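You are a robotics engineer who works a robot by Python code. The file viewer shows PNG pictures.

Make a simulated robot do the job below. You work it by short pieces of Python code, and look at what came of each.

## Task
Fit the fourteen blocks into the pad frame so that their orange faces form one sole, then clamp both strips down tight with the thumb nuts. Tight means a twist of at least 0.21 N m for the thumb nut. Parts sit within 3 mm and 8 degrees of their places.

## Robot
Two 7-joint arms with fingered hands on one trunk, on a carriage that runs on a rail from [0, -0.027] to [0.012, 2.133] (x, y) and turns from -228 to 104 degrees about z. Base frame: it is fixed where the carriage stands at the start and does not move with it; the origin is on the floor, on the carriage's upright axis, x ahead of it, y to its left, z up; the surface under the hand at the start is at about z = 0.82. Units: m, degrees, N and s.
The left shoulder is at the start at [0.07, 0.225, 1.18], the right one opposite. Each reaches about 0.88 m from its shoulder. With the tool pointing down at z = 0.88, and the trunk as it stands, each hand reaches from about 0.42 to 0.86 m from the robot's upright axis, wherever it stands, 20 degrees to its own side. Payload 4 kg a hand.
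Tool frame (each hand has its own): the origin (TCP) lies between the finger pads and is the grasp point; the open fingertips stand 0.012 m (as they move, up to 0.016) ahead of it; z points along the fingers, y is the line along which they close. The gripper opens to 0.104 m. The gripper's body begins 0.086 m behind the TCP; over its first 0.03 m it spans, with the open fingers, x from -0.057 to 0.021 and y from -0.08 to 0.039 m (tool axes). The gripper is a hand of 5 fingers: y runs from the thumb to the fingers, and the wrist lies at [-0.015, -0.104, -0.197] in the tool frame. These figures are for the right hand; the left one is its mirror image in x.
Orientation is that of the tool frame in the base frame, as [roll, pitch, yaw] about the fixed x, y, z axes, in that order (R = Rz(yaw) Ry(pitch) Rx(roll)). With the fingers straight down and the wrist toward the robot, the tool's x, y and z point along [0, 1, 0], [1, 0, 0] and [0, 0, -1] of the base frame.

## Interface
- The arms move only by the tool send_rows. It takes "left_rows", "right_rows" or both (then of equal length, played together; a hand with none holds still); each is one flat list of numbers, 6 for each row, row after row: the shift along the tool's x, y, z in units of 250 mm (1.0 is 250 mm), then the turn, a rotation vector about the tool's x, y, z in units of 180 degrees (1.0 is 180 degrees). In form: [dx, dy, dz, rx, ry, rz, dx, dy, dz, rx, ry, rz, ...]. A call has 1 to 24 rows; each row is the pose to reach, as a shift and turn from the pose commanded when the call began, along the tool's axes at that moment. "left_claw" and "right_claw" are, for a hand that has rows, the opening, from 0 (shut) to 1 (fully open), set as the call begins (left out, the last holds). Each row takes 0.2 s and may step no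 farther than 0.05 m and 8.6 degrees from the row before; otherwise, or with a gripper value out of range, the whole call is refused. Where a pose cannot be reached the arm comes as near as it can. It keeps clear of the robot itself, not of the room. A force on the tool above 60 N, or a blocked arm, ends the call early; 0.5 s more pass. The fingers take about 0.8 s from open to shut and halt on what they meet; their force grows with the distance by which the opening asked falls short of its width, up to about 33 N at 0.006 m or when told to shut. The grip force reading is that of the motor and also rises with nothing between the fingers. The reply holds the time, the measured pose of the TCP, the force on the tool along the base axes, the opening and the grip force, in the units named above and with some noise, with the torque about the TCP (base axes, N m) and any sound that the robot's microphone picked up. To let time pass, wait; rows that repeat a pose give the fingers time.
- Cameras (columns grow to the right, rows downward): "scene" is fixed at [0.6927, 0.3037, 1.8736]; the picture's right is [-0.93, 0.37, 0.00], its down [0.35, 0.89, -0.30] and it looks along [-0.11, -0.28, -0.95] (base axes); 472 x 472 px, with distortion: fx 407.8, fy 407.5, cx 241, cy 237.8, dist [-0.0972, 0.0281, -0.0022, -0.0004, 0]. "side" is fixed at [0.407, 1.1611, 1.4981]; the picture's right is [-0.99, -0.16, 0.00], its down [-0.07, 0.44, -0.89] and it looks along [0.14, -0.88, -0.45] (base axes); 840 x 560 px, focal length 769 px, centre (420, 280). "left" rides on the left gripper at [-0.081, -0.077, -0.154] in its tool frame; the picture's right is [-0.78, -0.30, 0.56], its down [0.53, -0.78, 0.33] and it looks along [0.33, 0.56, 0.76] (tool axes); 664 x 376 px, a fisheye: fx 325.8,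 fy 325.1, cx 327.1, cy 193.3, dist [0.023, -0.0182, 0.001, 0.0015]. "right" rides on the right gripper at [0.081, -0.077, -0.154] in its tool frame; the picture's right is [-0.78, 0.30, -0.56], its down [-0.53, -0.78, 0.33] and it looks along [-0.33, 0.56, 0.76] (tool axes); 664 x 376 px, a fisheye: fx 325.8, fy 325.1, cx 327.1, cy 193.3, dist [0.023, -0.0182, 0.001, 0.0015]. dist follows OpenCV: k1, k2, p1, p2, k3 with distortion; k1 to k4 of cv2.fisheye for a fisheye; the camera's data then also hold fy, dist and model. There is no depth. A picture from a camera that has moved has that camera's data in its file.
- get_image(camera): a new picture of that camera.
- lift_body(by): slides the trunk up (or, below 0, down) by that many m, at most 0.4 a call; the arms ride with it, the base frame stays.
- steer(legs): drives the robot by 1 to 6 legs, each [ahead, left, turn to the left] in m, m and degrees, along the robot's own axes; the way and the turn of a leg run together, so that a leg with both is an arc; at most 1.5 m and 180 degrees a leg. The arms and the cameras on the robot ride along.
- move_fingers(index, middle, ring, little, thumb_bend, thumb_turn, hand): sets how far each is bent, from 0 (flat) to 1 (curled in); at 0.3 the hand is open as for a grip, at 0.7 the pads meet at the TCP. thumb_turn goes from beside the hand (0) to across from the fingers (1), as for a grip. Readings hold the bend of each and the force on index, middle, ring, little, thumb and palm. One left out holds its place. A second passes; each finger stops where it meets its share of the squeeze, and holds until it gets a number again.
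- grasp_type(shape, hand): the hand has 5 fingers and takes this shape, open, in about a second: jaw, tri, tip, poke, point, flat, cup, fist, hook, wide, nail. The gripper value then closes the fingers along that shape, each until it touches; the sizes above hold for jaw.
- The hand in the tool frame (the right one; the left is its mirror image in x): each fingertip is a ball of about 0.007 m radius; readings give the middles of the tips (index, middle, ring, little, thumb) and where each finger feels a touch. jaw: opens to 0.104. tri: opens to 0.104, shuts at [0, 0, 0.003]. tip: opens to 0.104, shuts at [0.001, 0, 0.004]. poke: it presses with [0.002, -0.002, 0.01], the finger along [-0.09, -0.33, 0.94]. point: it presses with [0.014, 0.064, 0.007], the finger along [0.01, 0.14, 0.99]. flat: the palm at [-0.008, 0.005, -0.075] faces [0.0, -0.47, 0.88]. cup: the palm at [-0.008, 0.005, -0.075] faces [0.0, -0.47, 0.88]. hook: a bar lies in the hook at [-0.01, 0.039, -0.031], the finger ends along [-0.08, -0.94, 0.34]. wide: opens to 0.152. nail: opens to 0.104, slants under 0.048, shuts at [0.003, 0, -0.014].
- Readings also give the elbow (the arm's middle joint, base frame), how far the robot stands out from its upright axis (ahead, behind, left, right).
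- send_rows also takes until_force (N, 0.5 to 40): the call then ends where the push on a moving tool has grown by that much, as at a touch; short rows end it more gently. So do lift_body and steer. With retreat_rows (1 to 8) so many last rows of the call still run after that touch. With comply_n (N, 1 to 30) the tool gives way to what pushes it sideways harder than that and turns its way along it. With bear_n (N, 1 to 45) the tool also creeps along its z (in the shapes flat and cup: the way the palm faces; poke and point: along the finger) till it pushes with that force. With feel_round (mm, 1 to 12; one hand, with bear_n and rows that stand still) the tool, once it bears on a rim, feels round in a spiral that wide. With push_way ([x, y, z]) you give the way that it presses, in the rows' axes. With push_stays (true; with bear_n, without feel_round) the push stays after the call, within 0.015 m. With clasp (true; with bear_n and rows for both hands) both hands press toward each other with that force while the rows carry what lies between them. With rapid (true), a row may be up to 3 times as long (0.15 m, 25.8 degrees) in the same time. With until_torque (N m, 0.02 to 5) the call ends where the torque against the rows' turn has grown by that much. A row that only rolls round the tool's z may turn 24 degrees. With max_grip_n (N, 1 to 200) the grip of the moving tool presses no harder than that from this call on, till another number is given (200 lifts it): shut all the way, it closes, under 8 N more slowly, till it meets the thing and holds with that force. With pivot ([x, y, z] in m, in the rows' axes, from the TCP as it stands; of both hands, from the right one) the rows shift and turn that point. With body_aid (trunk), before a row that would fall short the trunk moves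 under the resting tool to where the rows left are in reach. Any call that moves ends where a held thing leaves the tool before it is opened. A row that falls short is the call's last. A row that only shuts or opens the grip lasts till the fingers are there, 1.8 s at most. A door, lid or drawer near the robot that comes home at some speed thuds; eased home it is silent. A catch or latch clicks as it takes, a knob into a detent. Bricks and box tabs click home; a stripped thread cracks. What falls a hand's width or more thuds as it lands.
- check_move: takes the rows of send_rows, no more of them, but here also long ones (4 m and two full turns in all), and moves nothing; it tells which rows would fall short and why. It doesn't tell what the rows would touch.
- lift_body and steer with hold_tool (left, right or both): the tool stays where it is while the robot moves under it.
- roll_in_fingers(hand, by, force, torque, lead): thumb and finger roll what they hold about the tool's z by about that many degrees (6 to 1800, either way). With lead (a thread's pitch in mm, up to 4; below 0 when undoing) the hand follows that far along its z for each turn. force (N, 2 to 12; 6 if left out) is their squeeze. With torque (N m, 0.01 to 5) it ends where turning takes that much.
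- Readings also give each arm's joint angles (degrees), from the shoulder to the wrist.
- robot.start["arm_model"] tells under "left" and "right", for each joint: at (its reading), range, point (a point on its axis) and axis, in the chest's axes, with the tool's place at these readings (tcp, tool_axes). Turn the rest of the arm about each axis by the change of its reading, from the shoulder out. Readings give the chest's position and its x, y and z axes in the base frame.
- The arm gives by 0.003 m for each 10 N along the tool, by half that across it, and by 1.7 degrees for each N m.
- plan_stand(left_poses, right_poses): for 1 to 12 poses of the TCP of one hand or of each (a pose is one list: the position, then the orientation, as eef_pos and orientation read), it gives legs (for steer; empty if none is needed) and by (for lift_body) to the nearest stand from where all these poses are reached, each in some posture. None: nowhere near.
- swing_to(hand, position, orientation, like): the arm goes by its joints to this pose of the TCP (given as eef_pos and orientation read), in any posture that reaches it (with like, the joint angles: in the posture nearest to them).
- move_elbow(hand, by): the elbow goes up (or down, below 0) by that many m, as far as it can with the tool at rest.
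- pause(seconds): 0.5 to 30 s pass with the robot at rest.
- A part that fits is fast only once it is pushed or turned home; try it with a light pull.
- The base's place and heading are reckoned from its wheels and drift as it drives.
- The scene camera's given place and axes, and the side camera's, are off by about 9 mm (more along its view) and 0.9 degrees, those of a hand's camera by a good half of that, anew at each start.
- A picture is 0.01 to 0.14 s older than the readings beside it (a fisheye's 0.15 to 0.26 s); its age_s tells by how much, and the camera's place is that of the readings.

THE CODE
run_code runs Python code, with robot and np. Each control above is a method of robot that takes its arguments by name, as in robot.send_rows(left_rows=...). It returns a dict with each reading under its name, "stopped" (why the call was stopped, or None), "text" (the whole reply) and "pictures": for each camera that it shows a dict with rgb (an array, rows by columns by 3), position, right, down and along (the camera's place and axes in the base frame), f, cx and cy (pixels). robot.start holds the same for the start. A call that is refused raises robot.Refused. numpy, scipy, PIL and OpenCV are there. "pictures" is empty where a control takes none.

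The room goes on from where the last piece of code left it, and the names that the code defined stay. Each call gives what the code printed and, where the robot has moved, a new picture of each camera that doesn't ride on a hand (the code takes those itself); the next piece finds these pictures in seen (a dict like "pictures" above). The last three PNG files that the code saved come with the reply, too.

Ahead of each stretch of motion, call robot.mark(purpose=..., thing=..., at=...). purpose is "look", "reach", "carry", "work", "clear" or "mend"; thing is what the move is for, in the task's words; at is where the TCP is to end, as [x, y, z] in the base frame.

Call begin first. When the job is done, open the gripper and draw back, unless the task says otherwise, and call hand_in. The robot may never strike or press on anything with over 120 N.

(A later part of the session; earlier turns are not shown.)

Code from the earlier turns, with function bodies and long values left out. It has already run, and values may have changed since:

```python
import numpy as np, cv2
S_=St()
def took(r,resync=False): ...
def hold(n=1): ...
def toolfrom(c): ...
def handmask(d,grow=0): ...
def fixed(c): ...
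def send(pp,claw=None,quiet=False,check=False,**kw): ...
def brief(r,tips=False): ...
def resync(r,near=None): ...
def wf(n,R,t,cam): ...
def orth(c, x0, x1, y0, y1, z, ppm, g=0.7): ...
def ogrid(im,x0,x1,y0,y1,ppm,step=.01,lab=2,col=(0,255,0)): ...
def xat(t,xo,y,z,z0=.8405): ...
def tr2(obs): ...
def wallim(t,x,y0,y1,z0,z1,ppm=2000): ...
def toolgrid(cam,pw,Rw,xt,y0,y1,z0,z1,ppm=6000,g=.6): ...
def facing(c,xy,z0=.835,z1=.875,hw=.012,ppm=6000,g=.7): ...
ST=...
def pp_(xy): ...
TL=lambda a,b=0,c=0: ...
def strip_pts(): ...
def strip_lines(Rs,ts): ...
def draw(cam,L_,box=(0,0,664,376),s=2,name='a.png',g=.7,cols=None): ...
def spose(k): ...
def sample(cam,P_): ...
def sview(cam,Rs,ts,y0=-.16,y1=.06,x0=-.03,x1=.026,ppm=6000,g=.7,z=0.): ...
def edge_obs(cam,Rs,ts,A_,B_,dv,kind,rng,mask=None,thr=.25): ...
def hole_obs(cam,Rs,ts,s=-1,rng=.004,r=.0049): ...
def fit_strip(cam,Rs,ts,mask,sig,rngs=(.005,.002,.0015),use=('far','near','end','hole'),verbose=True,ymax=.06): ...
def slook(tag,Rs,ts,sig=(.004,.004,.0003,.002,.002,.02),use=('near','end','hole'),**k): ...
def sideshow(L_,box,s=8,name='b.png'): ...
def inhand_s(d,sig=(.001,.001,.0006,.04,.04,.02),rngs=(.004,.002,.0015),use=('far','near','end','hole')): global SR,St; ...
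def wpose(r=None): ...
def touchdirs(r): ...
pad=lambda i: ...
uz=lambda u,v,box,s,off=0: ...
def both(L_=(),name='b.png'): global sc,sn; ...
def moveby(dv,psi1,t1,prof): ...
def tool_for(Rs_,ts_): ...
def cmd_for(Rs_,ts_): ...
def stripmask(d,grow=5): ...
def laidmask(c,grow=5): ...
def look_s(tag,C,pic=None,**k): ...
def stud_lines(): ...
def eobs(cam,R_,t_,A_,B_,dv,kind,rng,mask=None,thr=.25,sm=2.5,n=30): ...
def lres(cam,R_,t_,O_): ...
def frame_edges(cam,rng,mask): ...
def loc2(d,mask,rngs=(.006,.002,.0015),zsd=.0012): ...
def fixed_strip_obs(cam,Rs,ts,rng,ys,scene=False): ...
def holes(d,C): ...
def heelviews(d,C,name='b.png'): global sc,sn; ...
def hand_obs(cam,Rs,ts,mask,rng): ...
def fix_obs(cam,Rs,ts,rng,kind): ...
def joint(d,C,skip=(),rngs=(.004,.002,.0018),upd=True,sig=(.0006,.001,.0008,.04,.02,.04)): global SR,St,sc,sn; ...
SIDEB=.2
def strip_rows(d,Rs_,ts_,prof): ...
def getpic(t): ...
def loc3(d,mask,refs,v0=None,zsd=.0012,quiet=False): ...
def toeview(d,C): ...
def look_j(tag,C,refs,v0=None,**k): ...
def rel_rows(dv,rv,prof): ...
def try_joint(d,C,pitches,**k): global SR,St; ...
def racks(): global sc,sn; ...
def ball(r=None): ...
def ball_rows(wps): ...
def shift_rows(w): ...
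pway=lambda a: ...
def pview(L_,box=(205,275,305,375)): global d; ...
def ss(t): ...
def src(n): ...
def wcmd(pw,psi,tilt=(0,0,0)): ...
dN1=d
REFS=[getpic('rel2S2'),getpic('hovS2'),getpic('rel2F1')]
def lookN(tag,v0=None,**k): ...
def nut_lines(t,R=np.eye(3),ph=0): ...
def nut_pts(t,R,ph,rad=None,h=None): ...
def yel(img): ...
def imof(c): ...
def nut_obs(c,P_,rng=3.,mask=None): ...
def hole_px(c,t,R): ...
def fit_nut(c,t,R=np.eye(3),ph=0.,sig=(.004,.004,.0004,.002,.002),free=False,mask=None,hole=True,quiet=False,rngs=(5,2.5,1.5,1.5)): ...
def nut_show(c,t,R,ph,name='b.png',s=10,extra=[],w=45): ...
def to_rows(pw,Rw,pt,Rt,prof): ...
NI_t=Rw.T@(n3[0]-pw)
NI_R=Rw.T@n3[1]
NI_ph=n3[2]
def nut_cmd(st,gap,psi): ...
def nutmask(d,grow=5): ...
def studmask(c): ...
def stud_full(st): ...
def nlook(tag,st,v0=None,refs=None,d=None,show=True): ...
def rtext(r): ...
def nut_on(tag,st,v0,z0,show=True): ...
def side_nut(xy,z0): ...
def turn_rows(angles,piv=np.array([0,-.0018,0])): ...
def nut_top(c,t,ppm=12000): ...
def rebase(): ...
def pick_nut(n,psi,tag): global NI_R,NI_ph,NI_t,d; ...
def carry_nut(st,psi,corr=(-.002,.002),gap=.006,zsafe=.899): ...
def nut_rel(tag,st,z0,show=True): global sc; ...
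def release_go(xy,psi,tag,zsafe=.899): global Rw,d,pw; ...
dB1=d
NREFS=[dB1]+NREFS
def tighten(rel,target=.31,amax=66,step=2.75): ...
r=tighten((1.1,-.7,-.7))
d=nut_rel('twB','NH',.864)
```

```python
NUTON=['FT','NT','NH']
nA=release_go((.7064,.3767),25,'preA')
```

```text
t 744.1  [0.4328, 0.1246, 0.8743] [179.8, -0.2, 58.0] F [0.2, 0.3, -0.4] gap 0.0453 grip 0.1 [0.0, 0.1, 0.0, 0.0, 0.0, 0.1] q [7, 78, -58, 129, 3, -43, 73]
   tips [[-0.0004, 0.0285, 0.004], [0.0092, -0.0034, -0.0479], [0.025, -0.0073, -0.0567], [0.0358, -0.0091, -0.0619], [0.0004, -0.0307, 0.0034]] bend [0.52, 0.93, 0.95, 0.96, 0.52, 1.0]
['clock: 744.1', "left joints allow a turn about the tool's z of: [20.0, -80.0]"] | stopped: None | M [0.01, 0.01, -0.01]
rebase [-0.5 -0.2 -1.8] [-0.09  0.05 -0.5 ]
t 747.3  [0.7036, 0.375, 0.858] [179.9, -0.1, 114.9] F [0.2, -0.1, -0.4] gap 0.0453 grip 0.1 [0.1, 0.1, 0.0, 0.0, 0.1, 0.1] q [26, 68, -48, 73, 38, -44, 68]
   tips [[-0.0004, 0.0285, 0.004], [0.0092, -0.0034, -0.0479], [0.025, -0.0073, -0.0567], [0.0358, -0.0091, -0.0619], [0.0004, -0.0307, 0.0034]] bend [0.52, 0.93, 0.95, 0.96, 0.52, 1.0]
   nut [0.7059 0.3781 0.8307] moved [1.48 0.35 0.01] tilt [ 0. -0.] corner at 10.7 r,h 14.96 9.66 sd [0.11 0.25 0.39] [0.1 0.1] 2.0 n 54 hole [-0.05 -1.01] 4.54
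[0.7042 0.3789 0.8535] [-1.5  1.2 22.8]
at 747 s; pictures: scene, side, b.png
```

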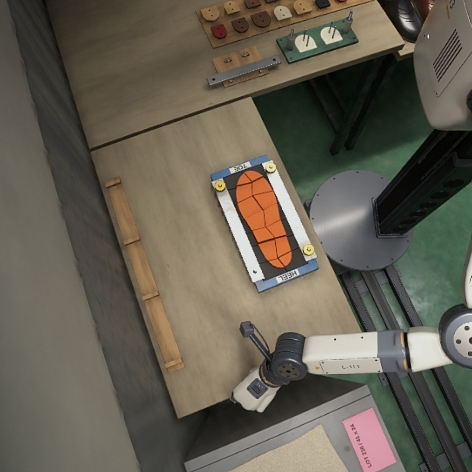

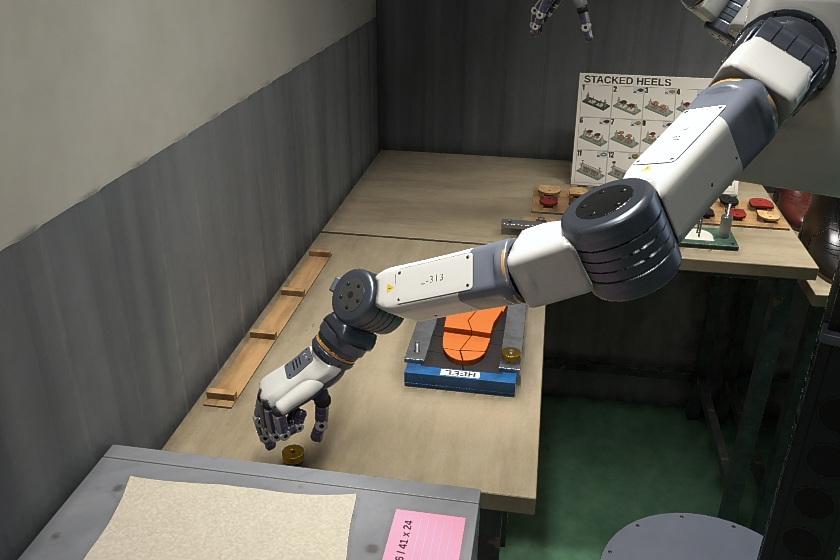

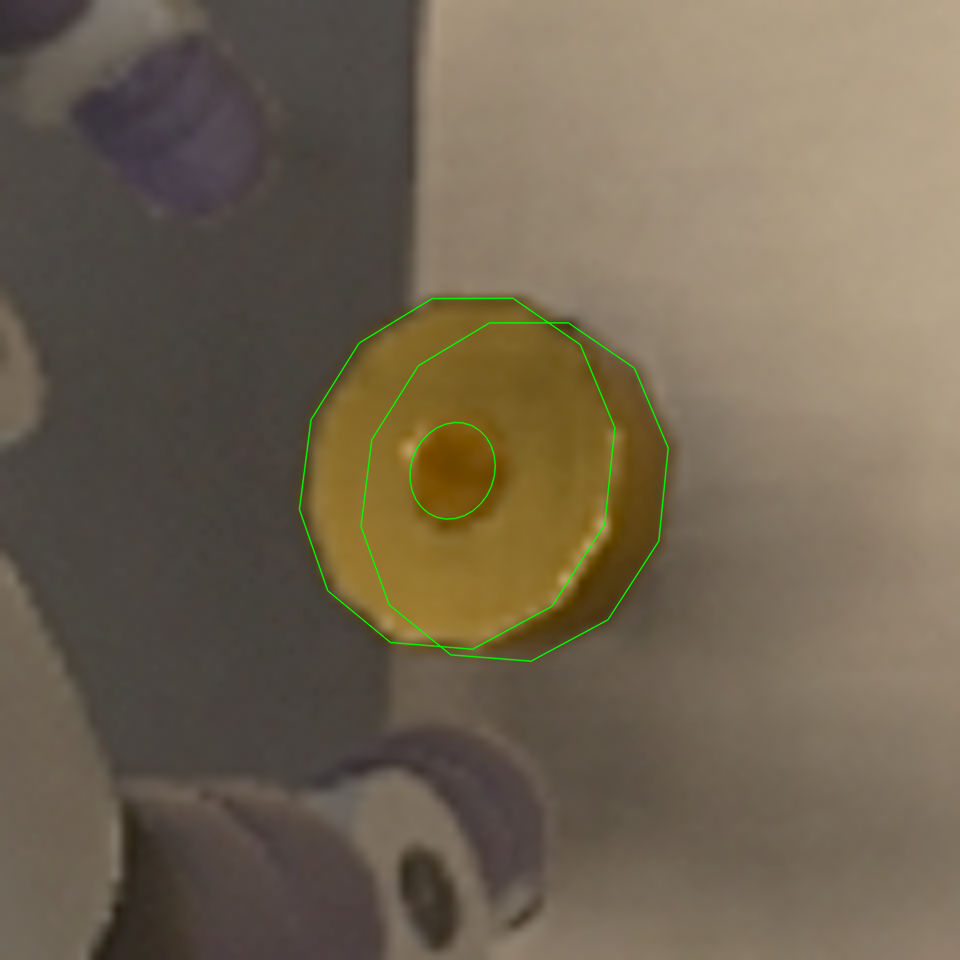

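```python
nA=(nA[0]+[0,-.0005,0],nA[1],nA[2])
robot.mark(purpose='reach',thing='thumb nut',at=[.7055,.373,.834])
n3=pick_nut(nA,25.5,'gripA')
```

```text
move [  2.8  -0.8 -24.2] [-0.13  0.05  0.62]
t 750.6  [0.7062, 0.3748, 0.8339] [180.0, -0.1, 116.0] F [0.6, 0.1, -0.4] gap 0.0233 grip 3.1 [5.8, 0.1, 0.0, 0.1, 6.4, 0.1] q [26, 65, -48, 68, 36, -42, 68]
   tips [[0.0001, 0.018, 0.0035], [0.0083, -0.0022, -0.0559], [0.0252, -0.0071, -0.062], [0.0357, -0.0073, -0.0681], [0.0001, -0.0215, 0.0032]] bend [0.61, 0.98, 1.0, 1.0, 0.6, 1.0]
   finger 0 touch from ball centre (world mm) [-2.9 -4.  -0. ] elev -0.0
   finger 4 touch from ball centre (world mm) [4.8 1.4 0.3] elev 3.0
   nut [0.7063 0.3767 0.8306] moved [ 0.38 -0.89 -0.11] tilt [0.1 0. ] corner at 6.8 r,h 14.7 9.57 sd [0.17 0.28 0.39] [0.1 0.1] 2.8 n 31 hole [ 1.13 -1.88] 4.01
[0.7068 0.3787 0.8294] [-1.6 -1.3 -1.2]
at 751 s; pictures: scene, side, b.png
```

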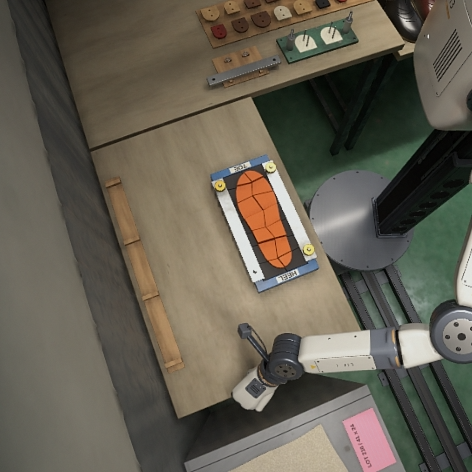

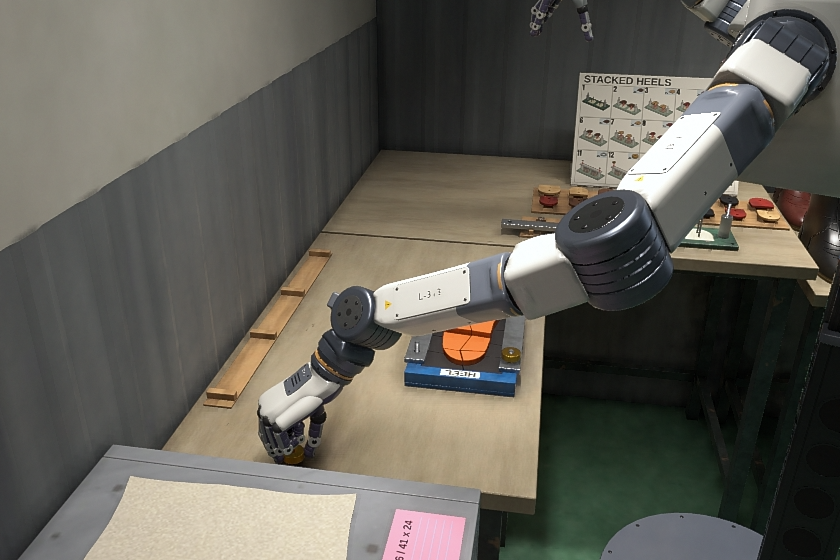

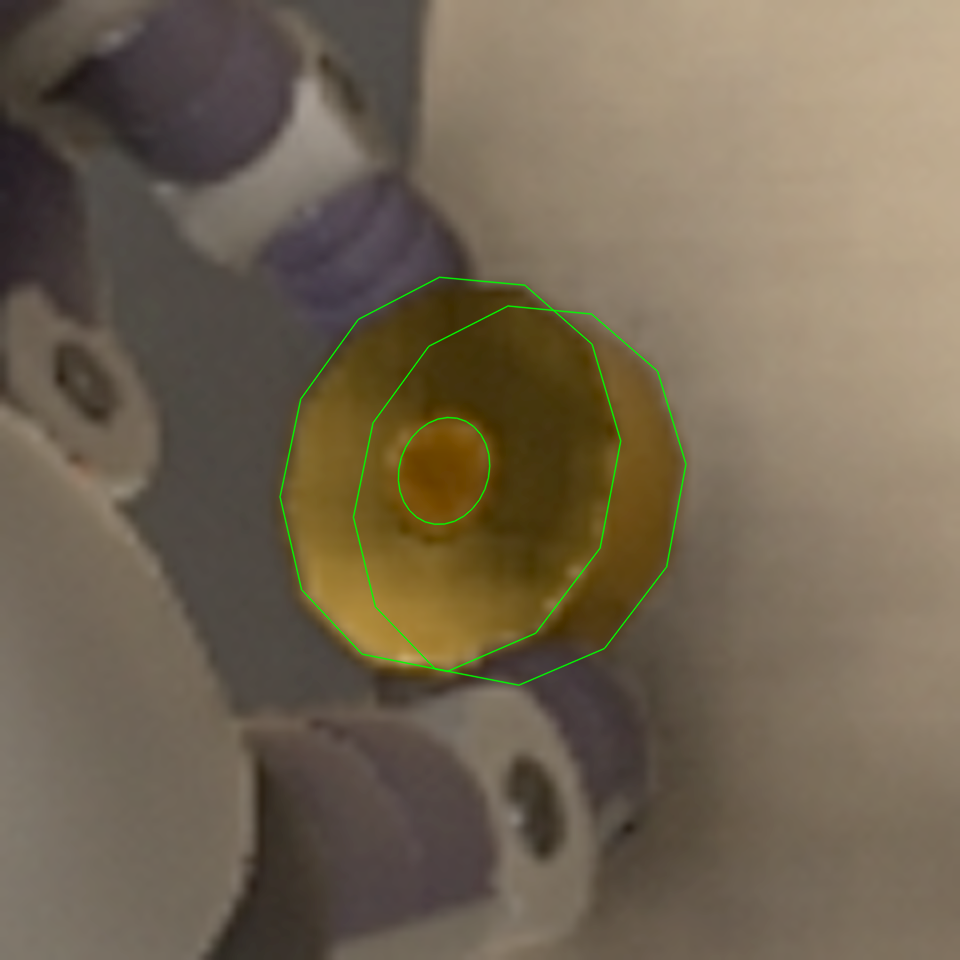

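```python
r=carry_nut('FH',25.5,corr=(-.0018,.0015),gap=.0055)
d=nlook('hovA','FH',v0=[.002,-.002,0,0,0,0],refs=[dB1,getpic('relN'),dN1]+REFS)
pw,Rw=toolfrom(d['loc']); n4=fit_nut(d['loc'],pw+Rw@NI_t,Rw@NI_R,NI_ph,sig=(.001,.001,.0005,.01,.01),mask=handmask(d,1)); print((Rw.T@(n4[0]-pw)*1000).round(1))
sc=fixed('side'); sc.cx+=SIDEB; ns=fit_nut(sc,n4[0],sig=(.002,.0002,.003,.002,.002),hole=False,rngs=(2,1.5,1,1))
```

```text
t 753.9  [0.5809, 0.1271, 0.89] [180.0, -0.1, 116.0] F [0.0, 0.0, -0.4] gap 0.0255 grip 3.3 [2.7, 0.1, 0.0, 0.1, 2.7, 0.0] q [26, 56, -52, 110, 17, -86, 96]
   tips [[0.0001, 0.018, 0.0035], [0.0079, -0.003, -0.0544], [0.0254, -0.0057, -0.0625], [0.0359, -0.0067, -0.0674], [0.0001, -0.0215, 0.0032]] bend [0.61, 0.98, 0.99, 1.0, 0.59, 1.0]
hovA seen-meas [0.64 0.05 0.22] [0.01 0.   0.11] sd [0.24 0.27 0.59] n 24 med 0.08
   nut bottom - stud top (mm) [0.53 1.67 4.02] tilt [0.1 0. ]
   nut [0.5817 0.1286 0.8862] moved [ 0.18 -0.45 -0.27] tilt [0.3 0.3] corner at 12.6 r,h 14.59 9.65 sd [0.17 0.32 0.46] [0.5 0.6] 2.7 n 25 hole [ 0.45 -0.32] 4.5
[-2.1 -1.4 -1. ]
   nut [0.582  0.1286 0.8868] moved [ 0.25 -0.01  0.62] tilt [ 0. -0.] corner at 20.4 r,h 14.65 9.59 sd [0.46 0.2  0.45] [0.1 0.1] 13.7 n 22 hole [-1.38 -0.7 ] 3.44
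at 754 s; pictures: scene, side, b.png, a.png
```

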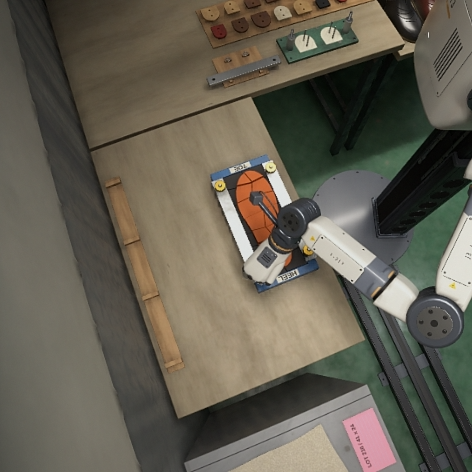

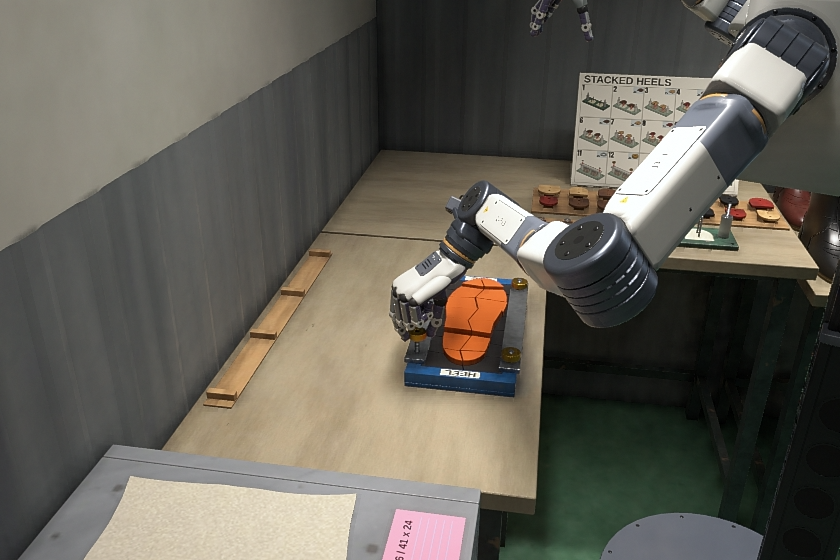

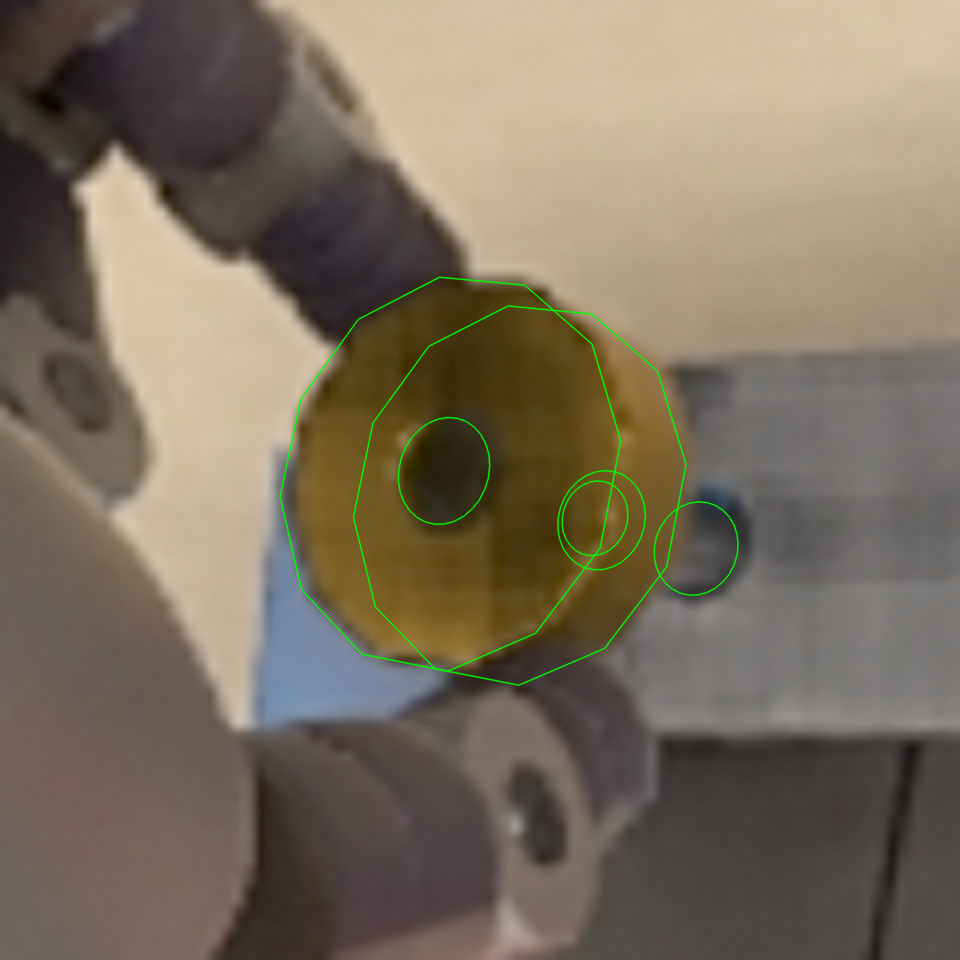

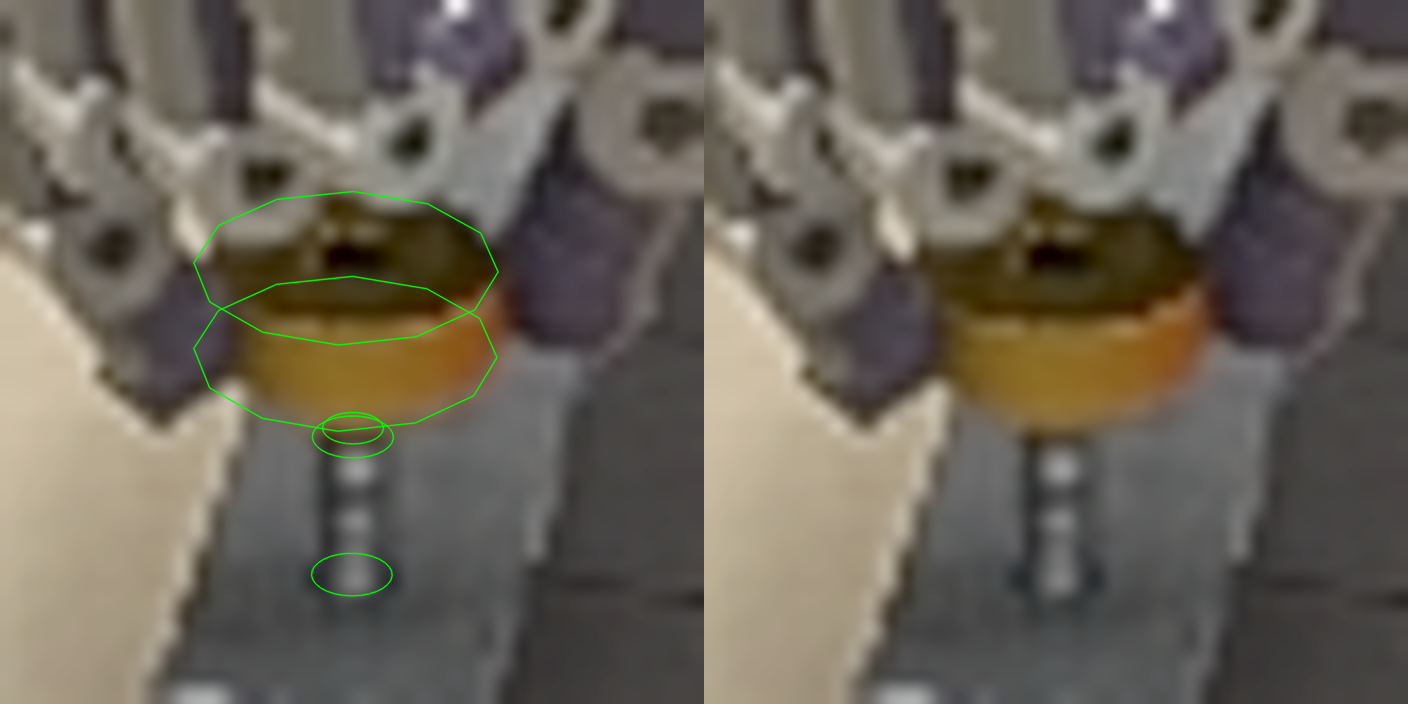

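```python
dA1=d; NREFS=[dA1]+NREFS
robot.mark(purpose='carry',thing='thumb nut',at=[.5806,.1253,.874])
r=send(shift_rows([(-.2,-1.3,-.4),(-.3,-2.2,-1.2),(-.3,-2.2,-2.5)]),quiet=True)
r=send(shift_rows([(0,y,-z) for y,z in ((0,.4),(0,1),(0,1.8),(.1,2.8),(.2,3.8),(.4,4.8),(.5,5.6),(.5,6.2),(.5,6.5),(.5,6.5),(.5,6.5),(.5,6.5),(.5,6.5))]),bear_n=2,quiet=True); brief(r,True); touchdirs(r); print(r['left_mean force'])
d=nlook('setA','FH',v0=dA1['v'])
```

```text
t 757.6  [0.5806, 0.1259, 0.8783] [180.0, -0.1, 116.0] F [0.2, 0.8, 1.3] gap 0.0228 grip 3.2 [3.4, 0.0, 0.0, 0.0, 2.4, 0.1] q [25, 55, -53, 109, 15, -85, 96]
   tips [[0.0001, 0.018, 0.0035], [0.0078, -0.0039, -0.0544], [0.0249, -0.0055, -0.0617], [0.0372, -0.0073, -0.0676], [-0.0004, -0.0214, 0.003]] bend [0.6, 0.97, 0.99, 1.0, 0.6, 1.0]
   finger 0 touch from ball centre (world mm) [-3.5 -4.  -1.4] elev -15.0
   finger 4 touch from ball centre (world mm) [ 6.6 -0.2 -0.8] elev -7.0
[0.33, 0.85, 0.35]
setA seen-meas [0.53 0.19 0.34] [-0.01  0.01  0.05] sd [0.2  0.15 0.34] n 37 med 0.02
   nut bottom - stud top (mm) [ 0.12  0.6  -7.56] tilt [0. 0.]
at 758 s; pictures: scene, side, b.png, a.png
```

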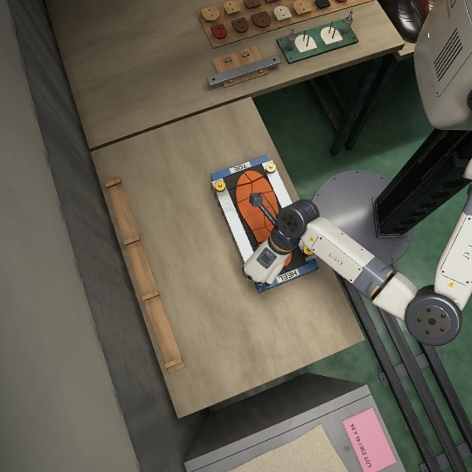

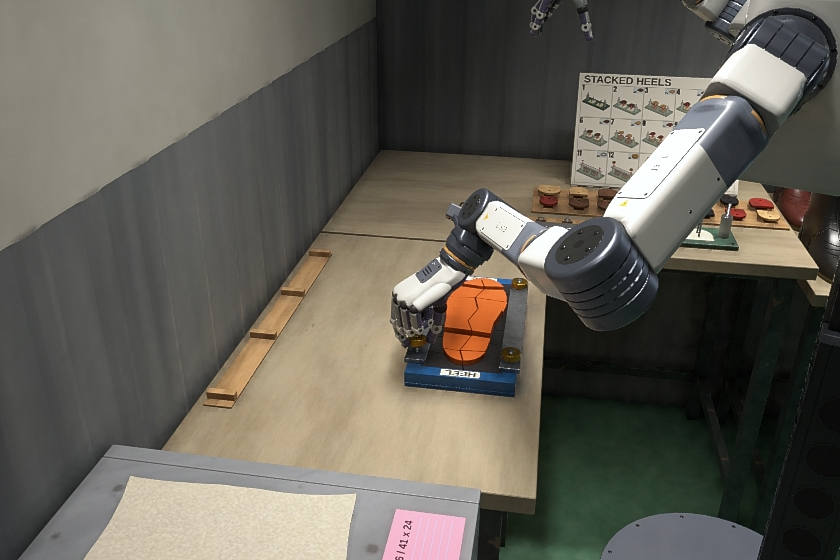

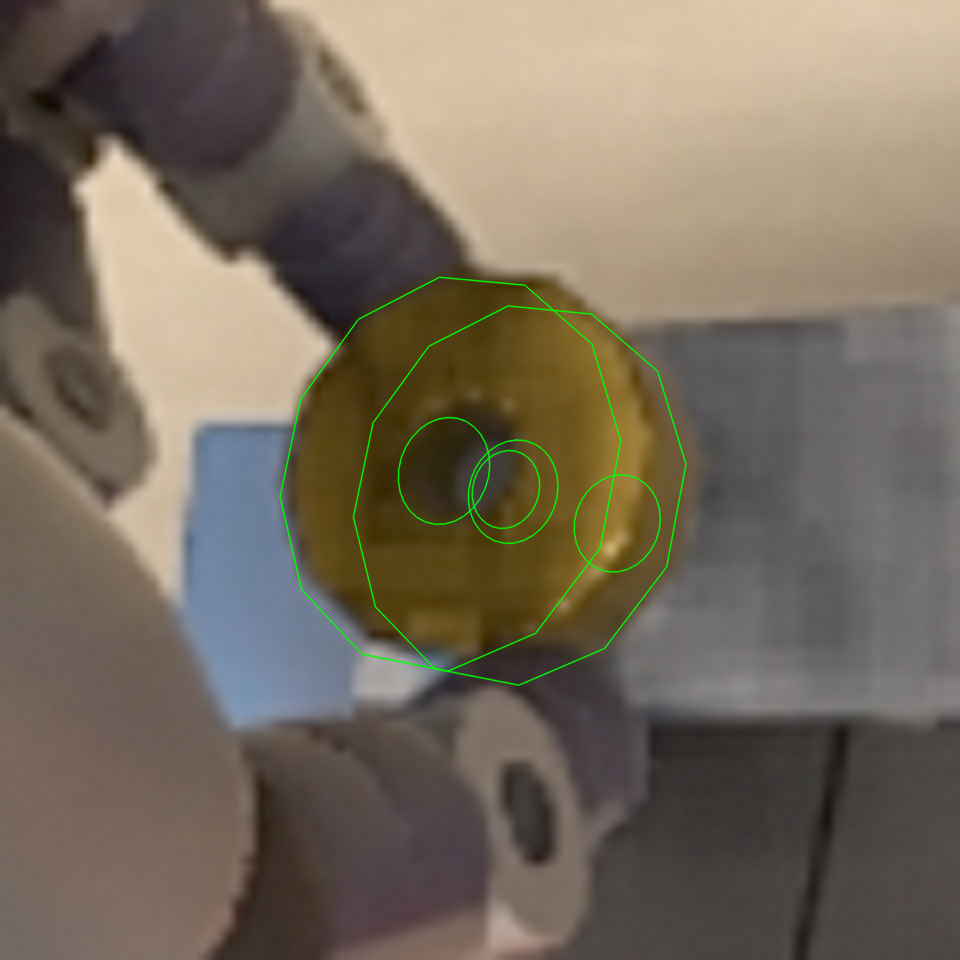

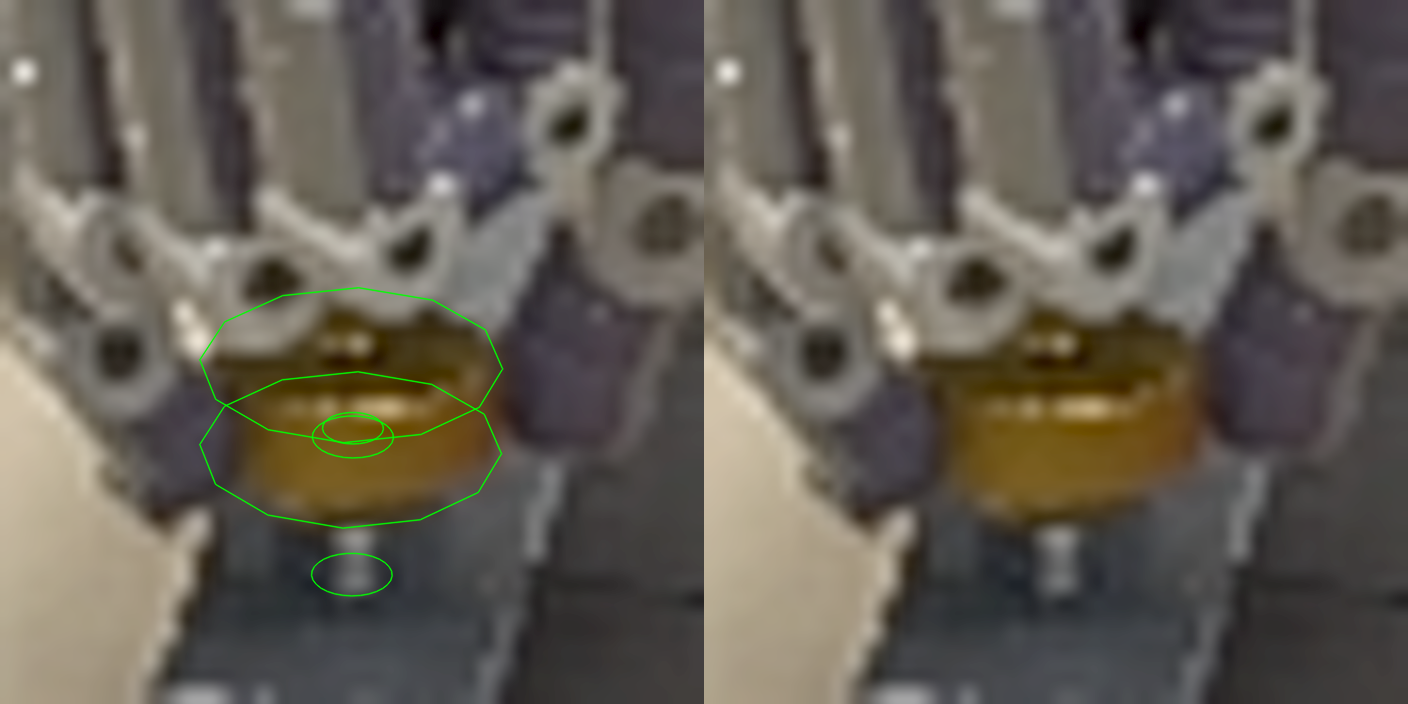

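```python
dA2=d
pw,Rw=toolfrom(d['loc']); rel=Rw.T@(np.r_[ST['FH'],.8692]-pw); print(rel*1000)
dv=Rw@(rel-[.0003,-.0013,-.0016])*1000; print(dv)
robot.mark(purpose='work',thing='thumb nut',at=[.581,.1245,.8725])
r=send(shift_rows([(0,0,0),dv*[.2,.2,.1],dv*[.7,.7,.5],dv*[1,1,.9],dv,dv,dv]),claw=36/104,quiet=True); brief(r,True); rtext(r)
d=nut_rel('set2A','FH',.8692)
```

```text
[-2.0687 -1.6805  4.4126]
[ 0.6923 -2.2868 -6.0164]
t 759.8  [0.5807, 0.1238, 0.8705] [180.0, -0.1, 116.0] F [0.4, -1.1, 0.9] gap 0.0351 grip 0.2 [0.1, 0.0, 0.0, 0.0, 0.1, 0.0] q [25, 54, -53, 108, 15, -84, 96]
   tips [[0.0006, 0.026, 0.0039], [0.0094, -0.0037, -0.0469], [0.0254, -0.0073, -0.0549], [0.0355, -0.0085, -0.0616], [0.0005, -0.026, 0.0028]] bend [0.55, 0.93, 0.95, 0.96, 0.56, 1.0]
['clock: 759.8', "left joints allow a turn about the tool's z of: [70.0, -90.0]"] | stopped: None | M [-0.02, 0.02, -0.03]
   nut [0.5819 0.1274 0.8699] moved [0.89 0.01 0.65] tilt [ 0. -0.] corner at 1.0 r,h 14.61 9.59 sd [0.39 0.2  0.49] [0.1 0.1] 8.8 n 22 hole [-0.3  -0.25] 3.2
   nut [0.5793 0.129  0.8698] moved [ 0.32 -0.42 -0.01] tilt [-0.  0.] corner at 3.4 r,h 14.59 9.63 sd [0.18 0.16 0.1 ] [0.1 0.1] 2.7 n 27 hole [ 0.49 -0.49] 3.92
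   top z 0.8699 in tool [ 2.  -1.1 -3.9]
at 760 s; pictures: scene, side, b.png, a.png
```

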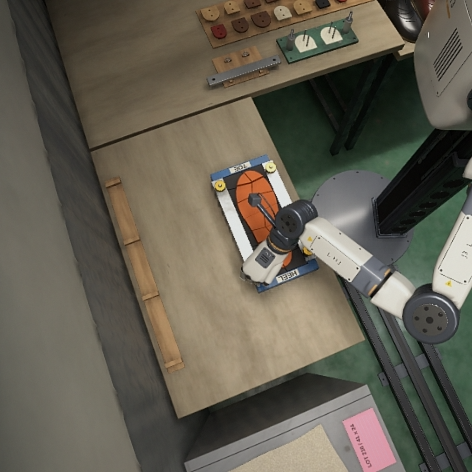

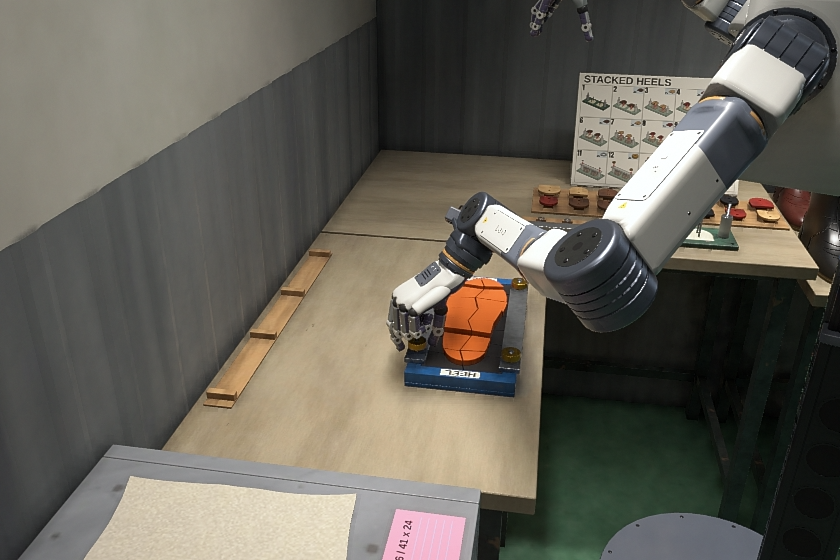

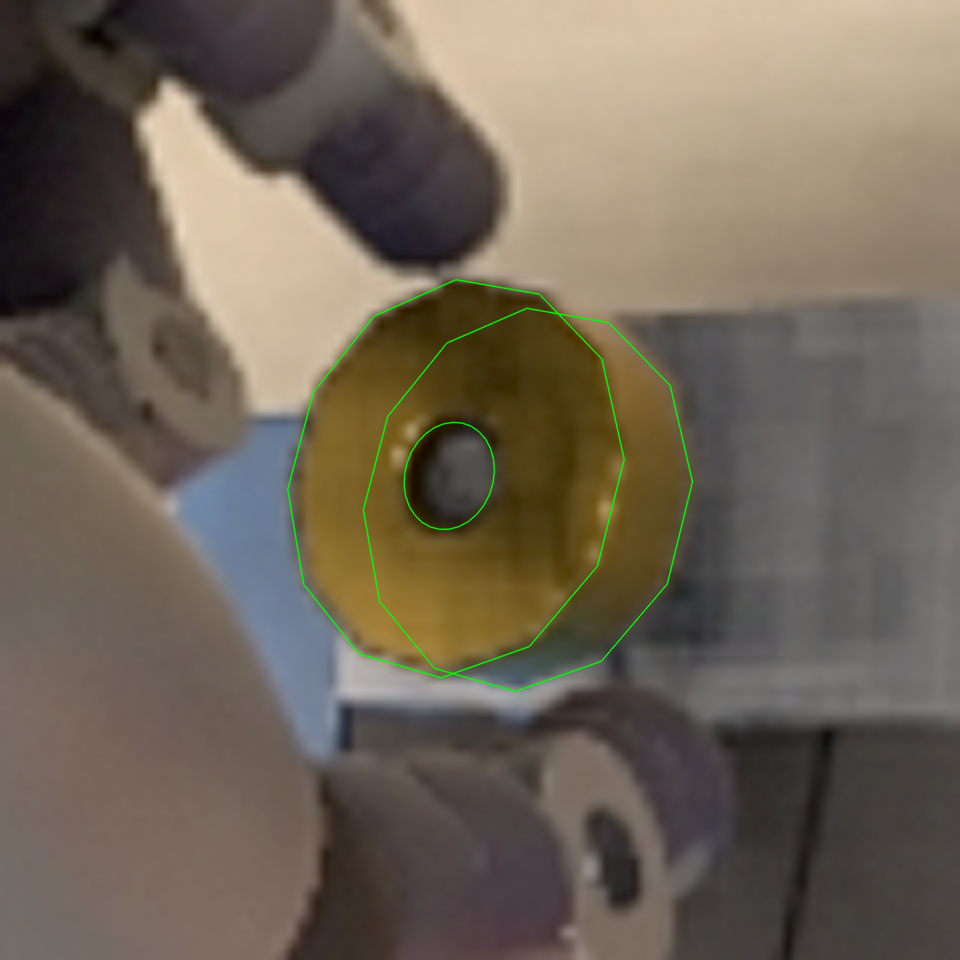

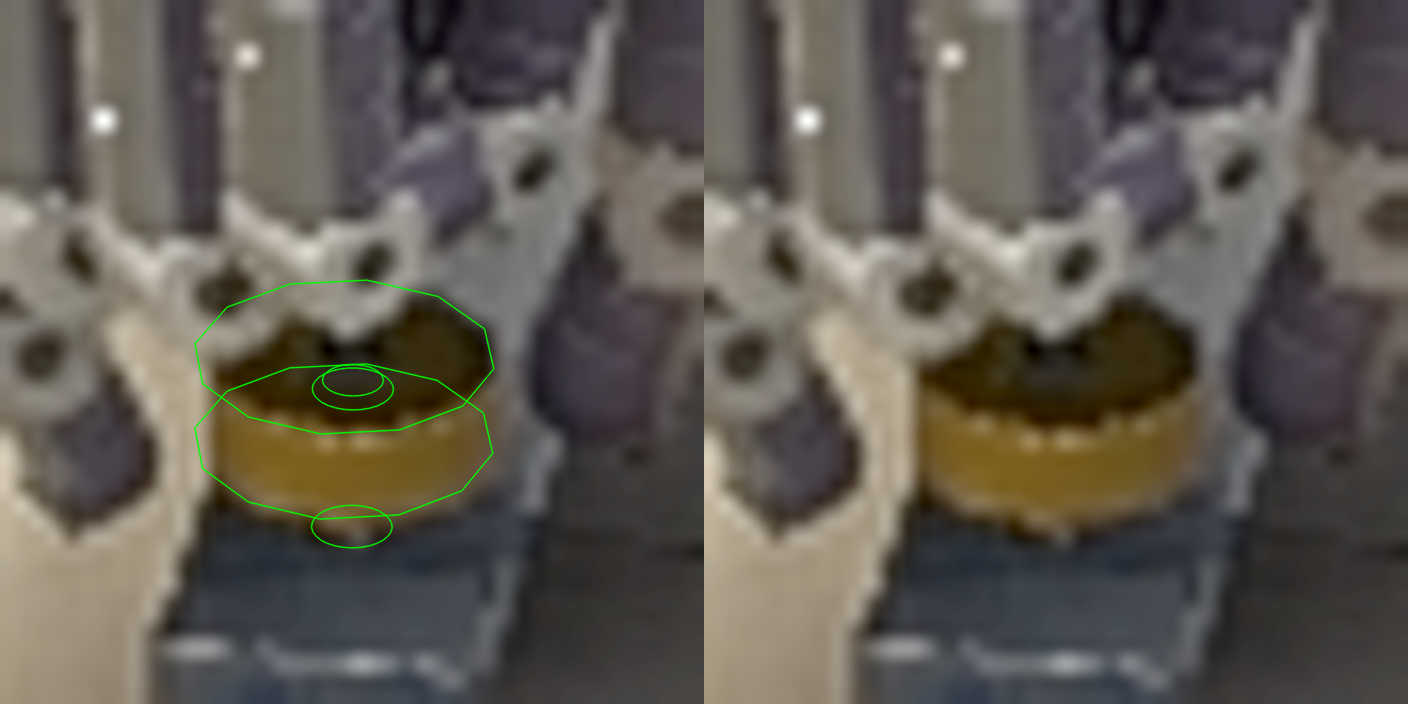

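```python
robot.mark(purpose='work',thing='thumb nut',at=[.5807,.124,.867])
r=took(robot.roll_in_fingers(hand='left',by=1440,lead=1.1,torque=.08,force=7)); resync(r); brief(r,True); rtext(r)
d=nut_rel('roll1A','FH',.865)
```

```text
t 819.5 STOP the twist at the wrist rose to the torque asked for [0.58, 0.1234, 0.8673] [179.9, -0.3, 115.5] F [0.0, -0.3, -0.4] gap 0.0299 grip 0.0 [0.0, 0.0, 0.0, 0.0, 0.0, 0.0] q [25, 54, -53, 108, 14, -84, 96]
   tips [[-0.0072, 0.0221, 0.004], [0.0086, -0.0027, -0.0514], [0.0253, -0.0063, -0.059], [0.0358, -0.0071, -0.0645], [0.0068, -0.0232, 0.0031]] bend [0.58, 0.95, 0.97, 0.98, 0.61, 1.0]
    fingers rolled: 1123.0 | strokes: 29 | stopped: the twist at the wrist rose to the torque asked for
['clock: 819.5', 'fingers rolled: 1123.0', 'strokes: 29', 'stopped: the twist at the wrist rose to the torque asked for'] | stopped: the twist at the wrist rose to the torque asked for | M [-0.05, -0.03, 0.0]
   nut [0.581  0.1274 0.8637] moved [ 0.04 -0.   -1.32] tilt [0. 0.] corner at 22.6 r,h 14.58 9.61 sd [0.34 0.2  0.47] [0.1 0.1] 6.9 n 23 hole [-0.66 -0.88] 5.04
   nut [0.5794 0.129  0.8637] moved [ 0.44 -0.44 -0.01] tilt [0. 0.] corner at 13.0 r,h 14.62 9.68 sd [0.14 0.14 0.1 ] [0.1 0.1] 2.4 n 30 hole [ 0.67 -1.  ] 4.72
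   top z 0.8637 in tool [ 1.9 -0.2 -0.9]
at 819 s; pictures: scene, side, b.png, a.png
```

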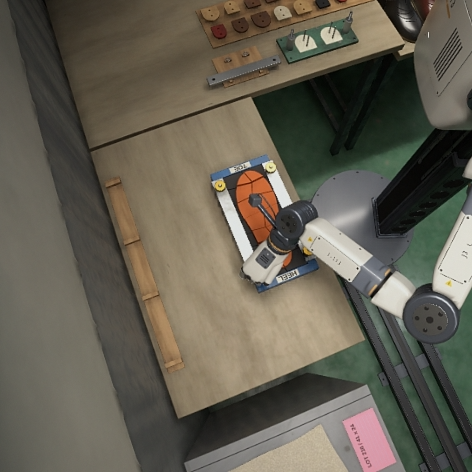

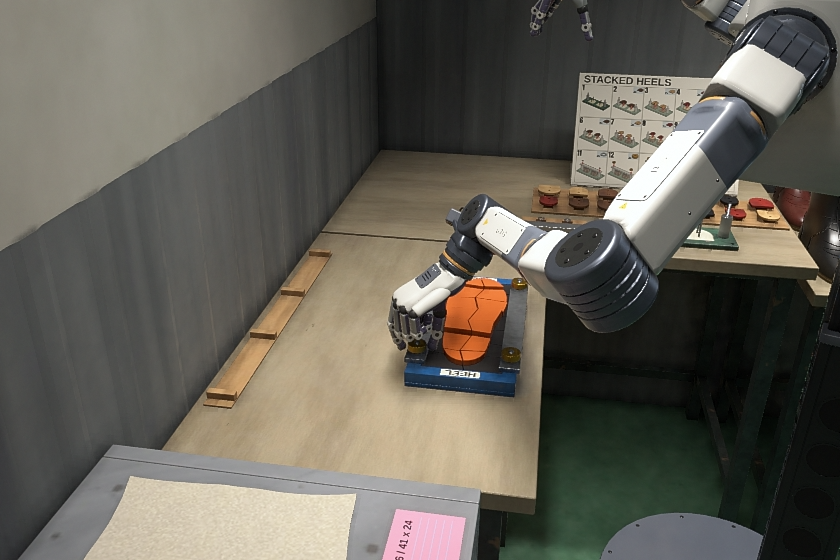

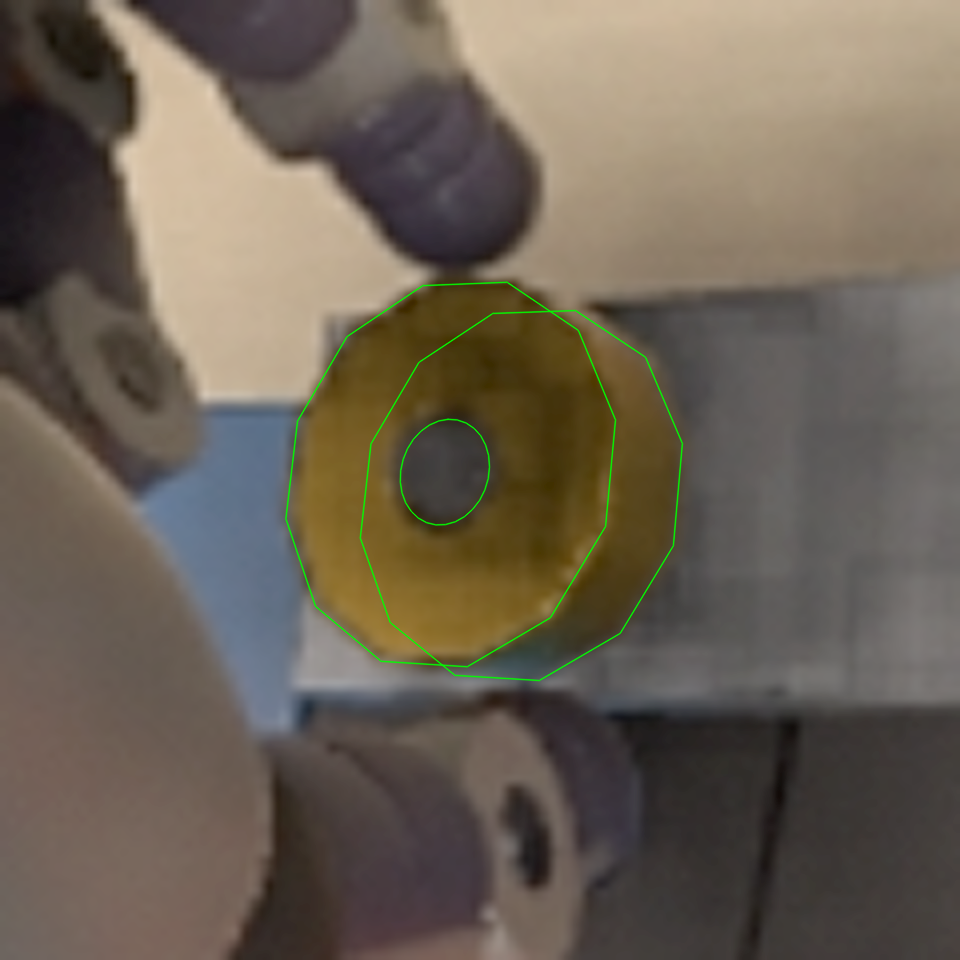

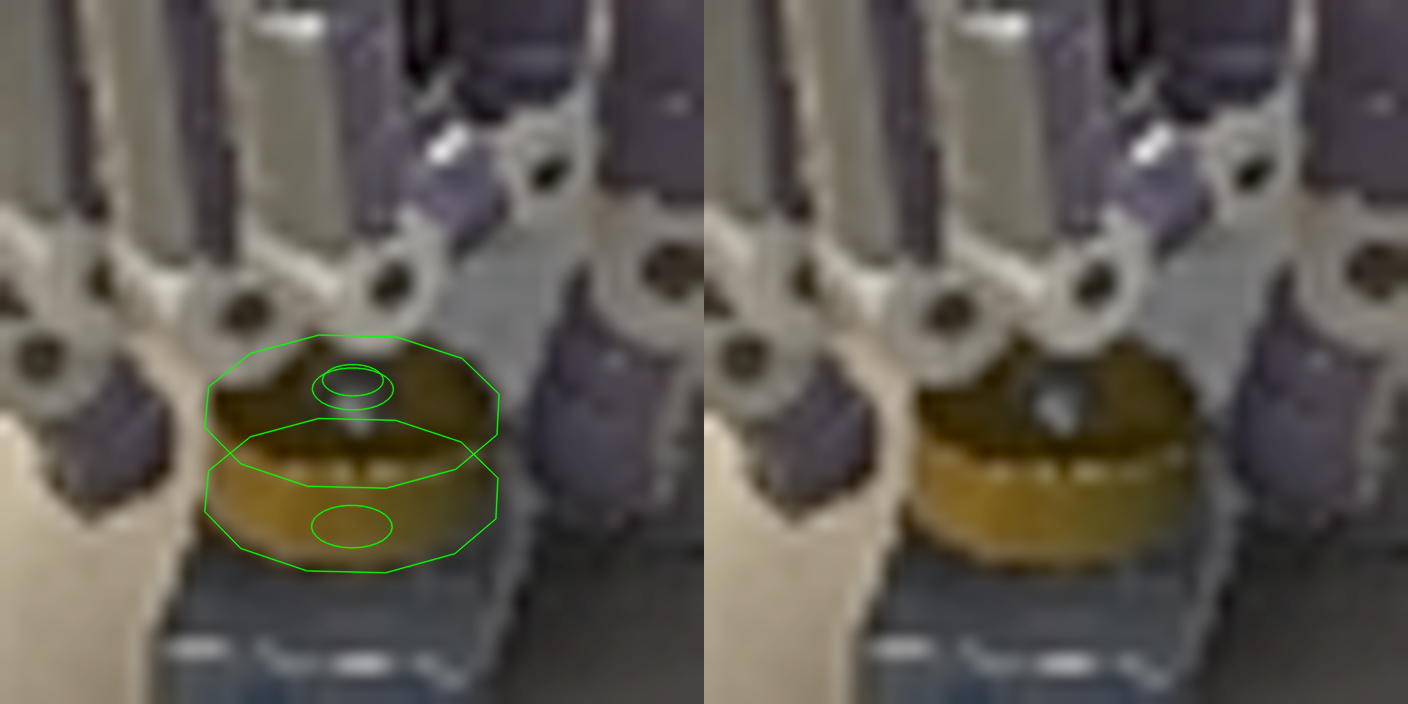

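```python
r=tighten((1.5,-.6,-1.2))
d=nut_rel('twA','FH',.864)
```

```text
recentre [ 0.2  1.7 -0.3]
t 822.5  [0.5823, 0.1239, 0.8671] [179.9, 0.2, 115.4] F [4.5, -4.6, -0.2] gap 0.0193 grip 19.4 [17.6, 0.0, 0.0, 0.0, 16.0, 0.0] q [25, 54, -53, 107, 14, -83, 96]
   tips [[-0.0001, 0.0159, 0.0029], [0.0084, -0.0019, -0.059], [0.0247, -0.0047, -0.0651], [0.0376, -0.0061, -0.0706], [-0.0126, -0.0136, 0.002]] bend [0.63, 1.0, 1.0, 1.0, 0.64, 0.95]
M0 [-0.01, -0.01, -0.02]
t 828.0  [0.5748, 0.1121, 0.868] [179.3, 0.5, 49.1] F [-7.7, -17.9, -0.2] gap 0.0063 grip 20.0 [22.4, 0.0, 0.0, 0.0, 0.0, 0.0] q [33, 70, -66, 103, 46, -29, 29]
   tips [[-0.0023, 0.0069, 0.0032], [0.0084, -0.0019, -0.059], [0.0249, -0.0039, -0.0648], [0.0376, -0.0061, -0.0706], [-0.0079, 0.0003, -0.0007]] bend [0.7, 1.0, 1.0, 1.0, 0.71, 0.99]
['clock: 828.0', "left joints allow a turn about the tool's z of: [0.0, -160.0]"] | stopped: None | M [-0.05, 0.04, -0.08]
asked 0.33 turned 66.0
   finger 0 touch from ball centre (world mm) [-0.3  3.5  1.5] elev 24.0
   nut [0.5809 0.1274 0.8648] moved [-0.11 -0.01  0.84] tilt [0. 0.] corner at 23.6 r,h 14.62 9.62 sd [0.34 0.2  0.41] [0.1 0.1] 7.3 n 24 hole [-0.19 -0.59] 4.82
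   nut [0.5799 0.1273 0.8648] moved [ 0.85 -2.06 -0.  ] tilt [-0. -0.] corner at 15.8 r,h 14.88 9.7 sd [0.29 0.29 0.1 ] [0.1 0.1] 3.3 n 11 hole [-0.74  2.01] 4.63
   top z 0.8648 in tool [11.6 -3.9 -1.5]
at 828 s; pictures: scene, side, b.png, a.png
```

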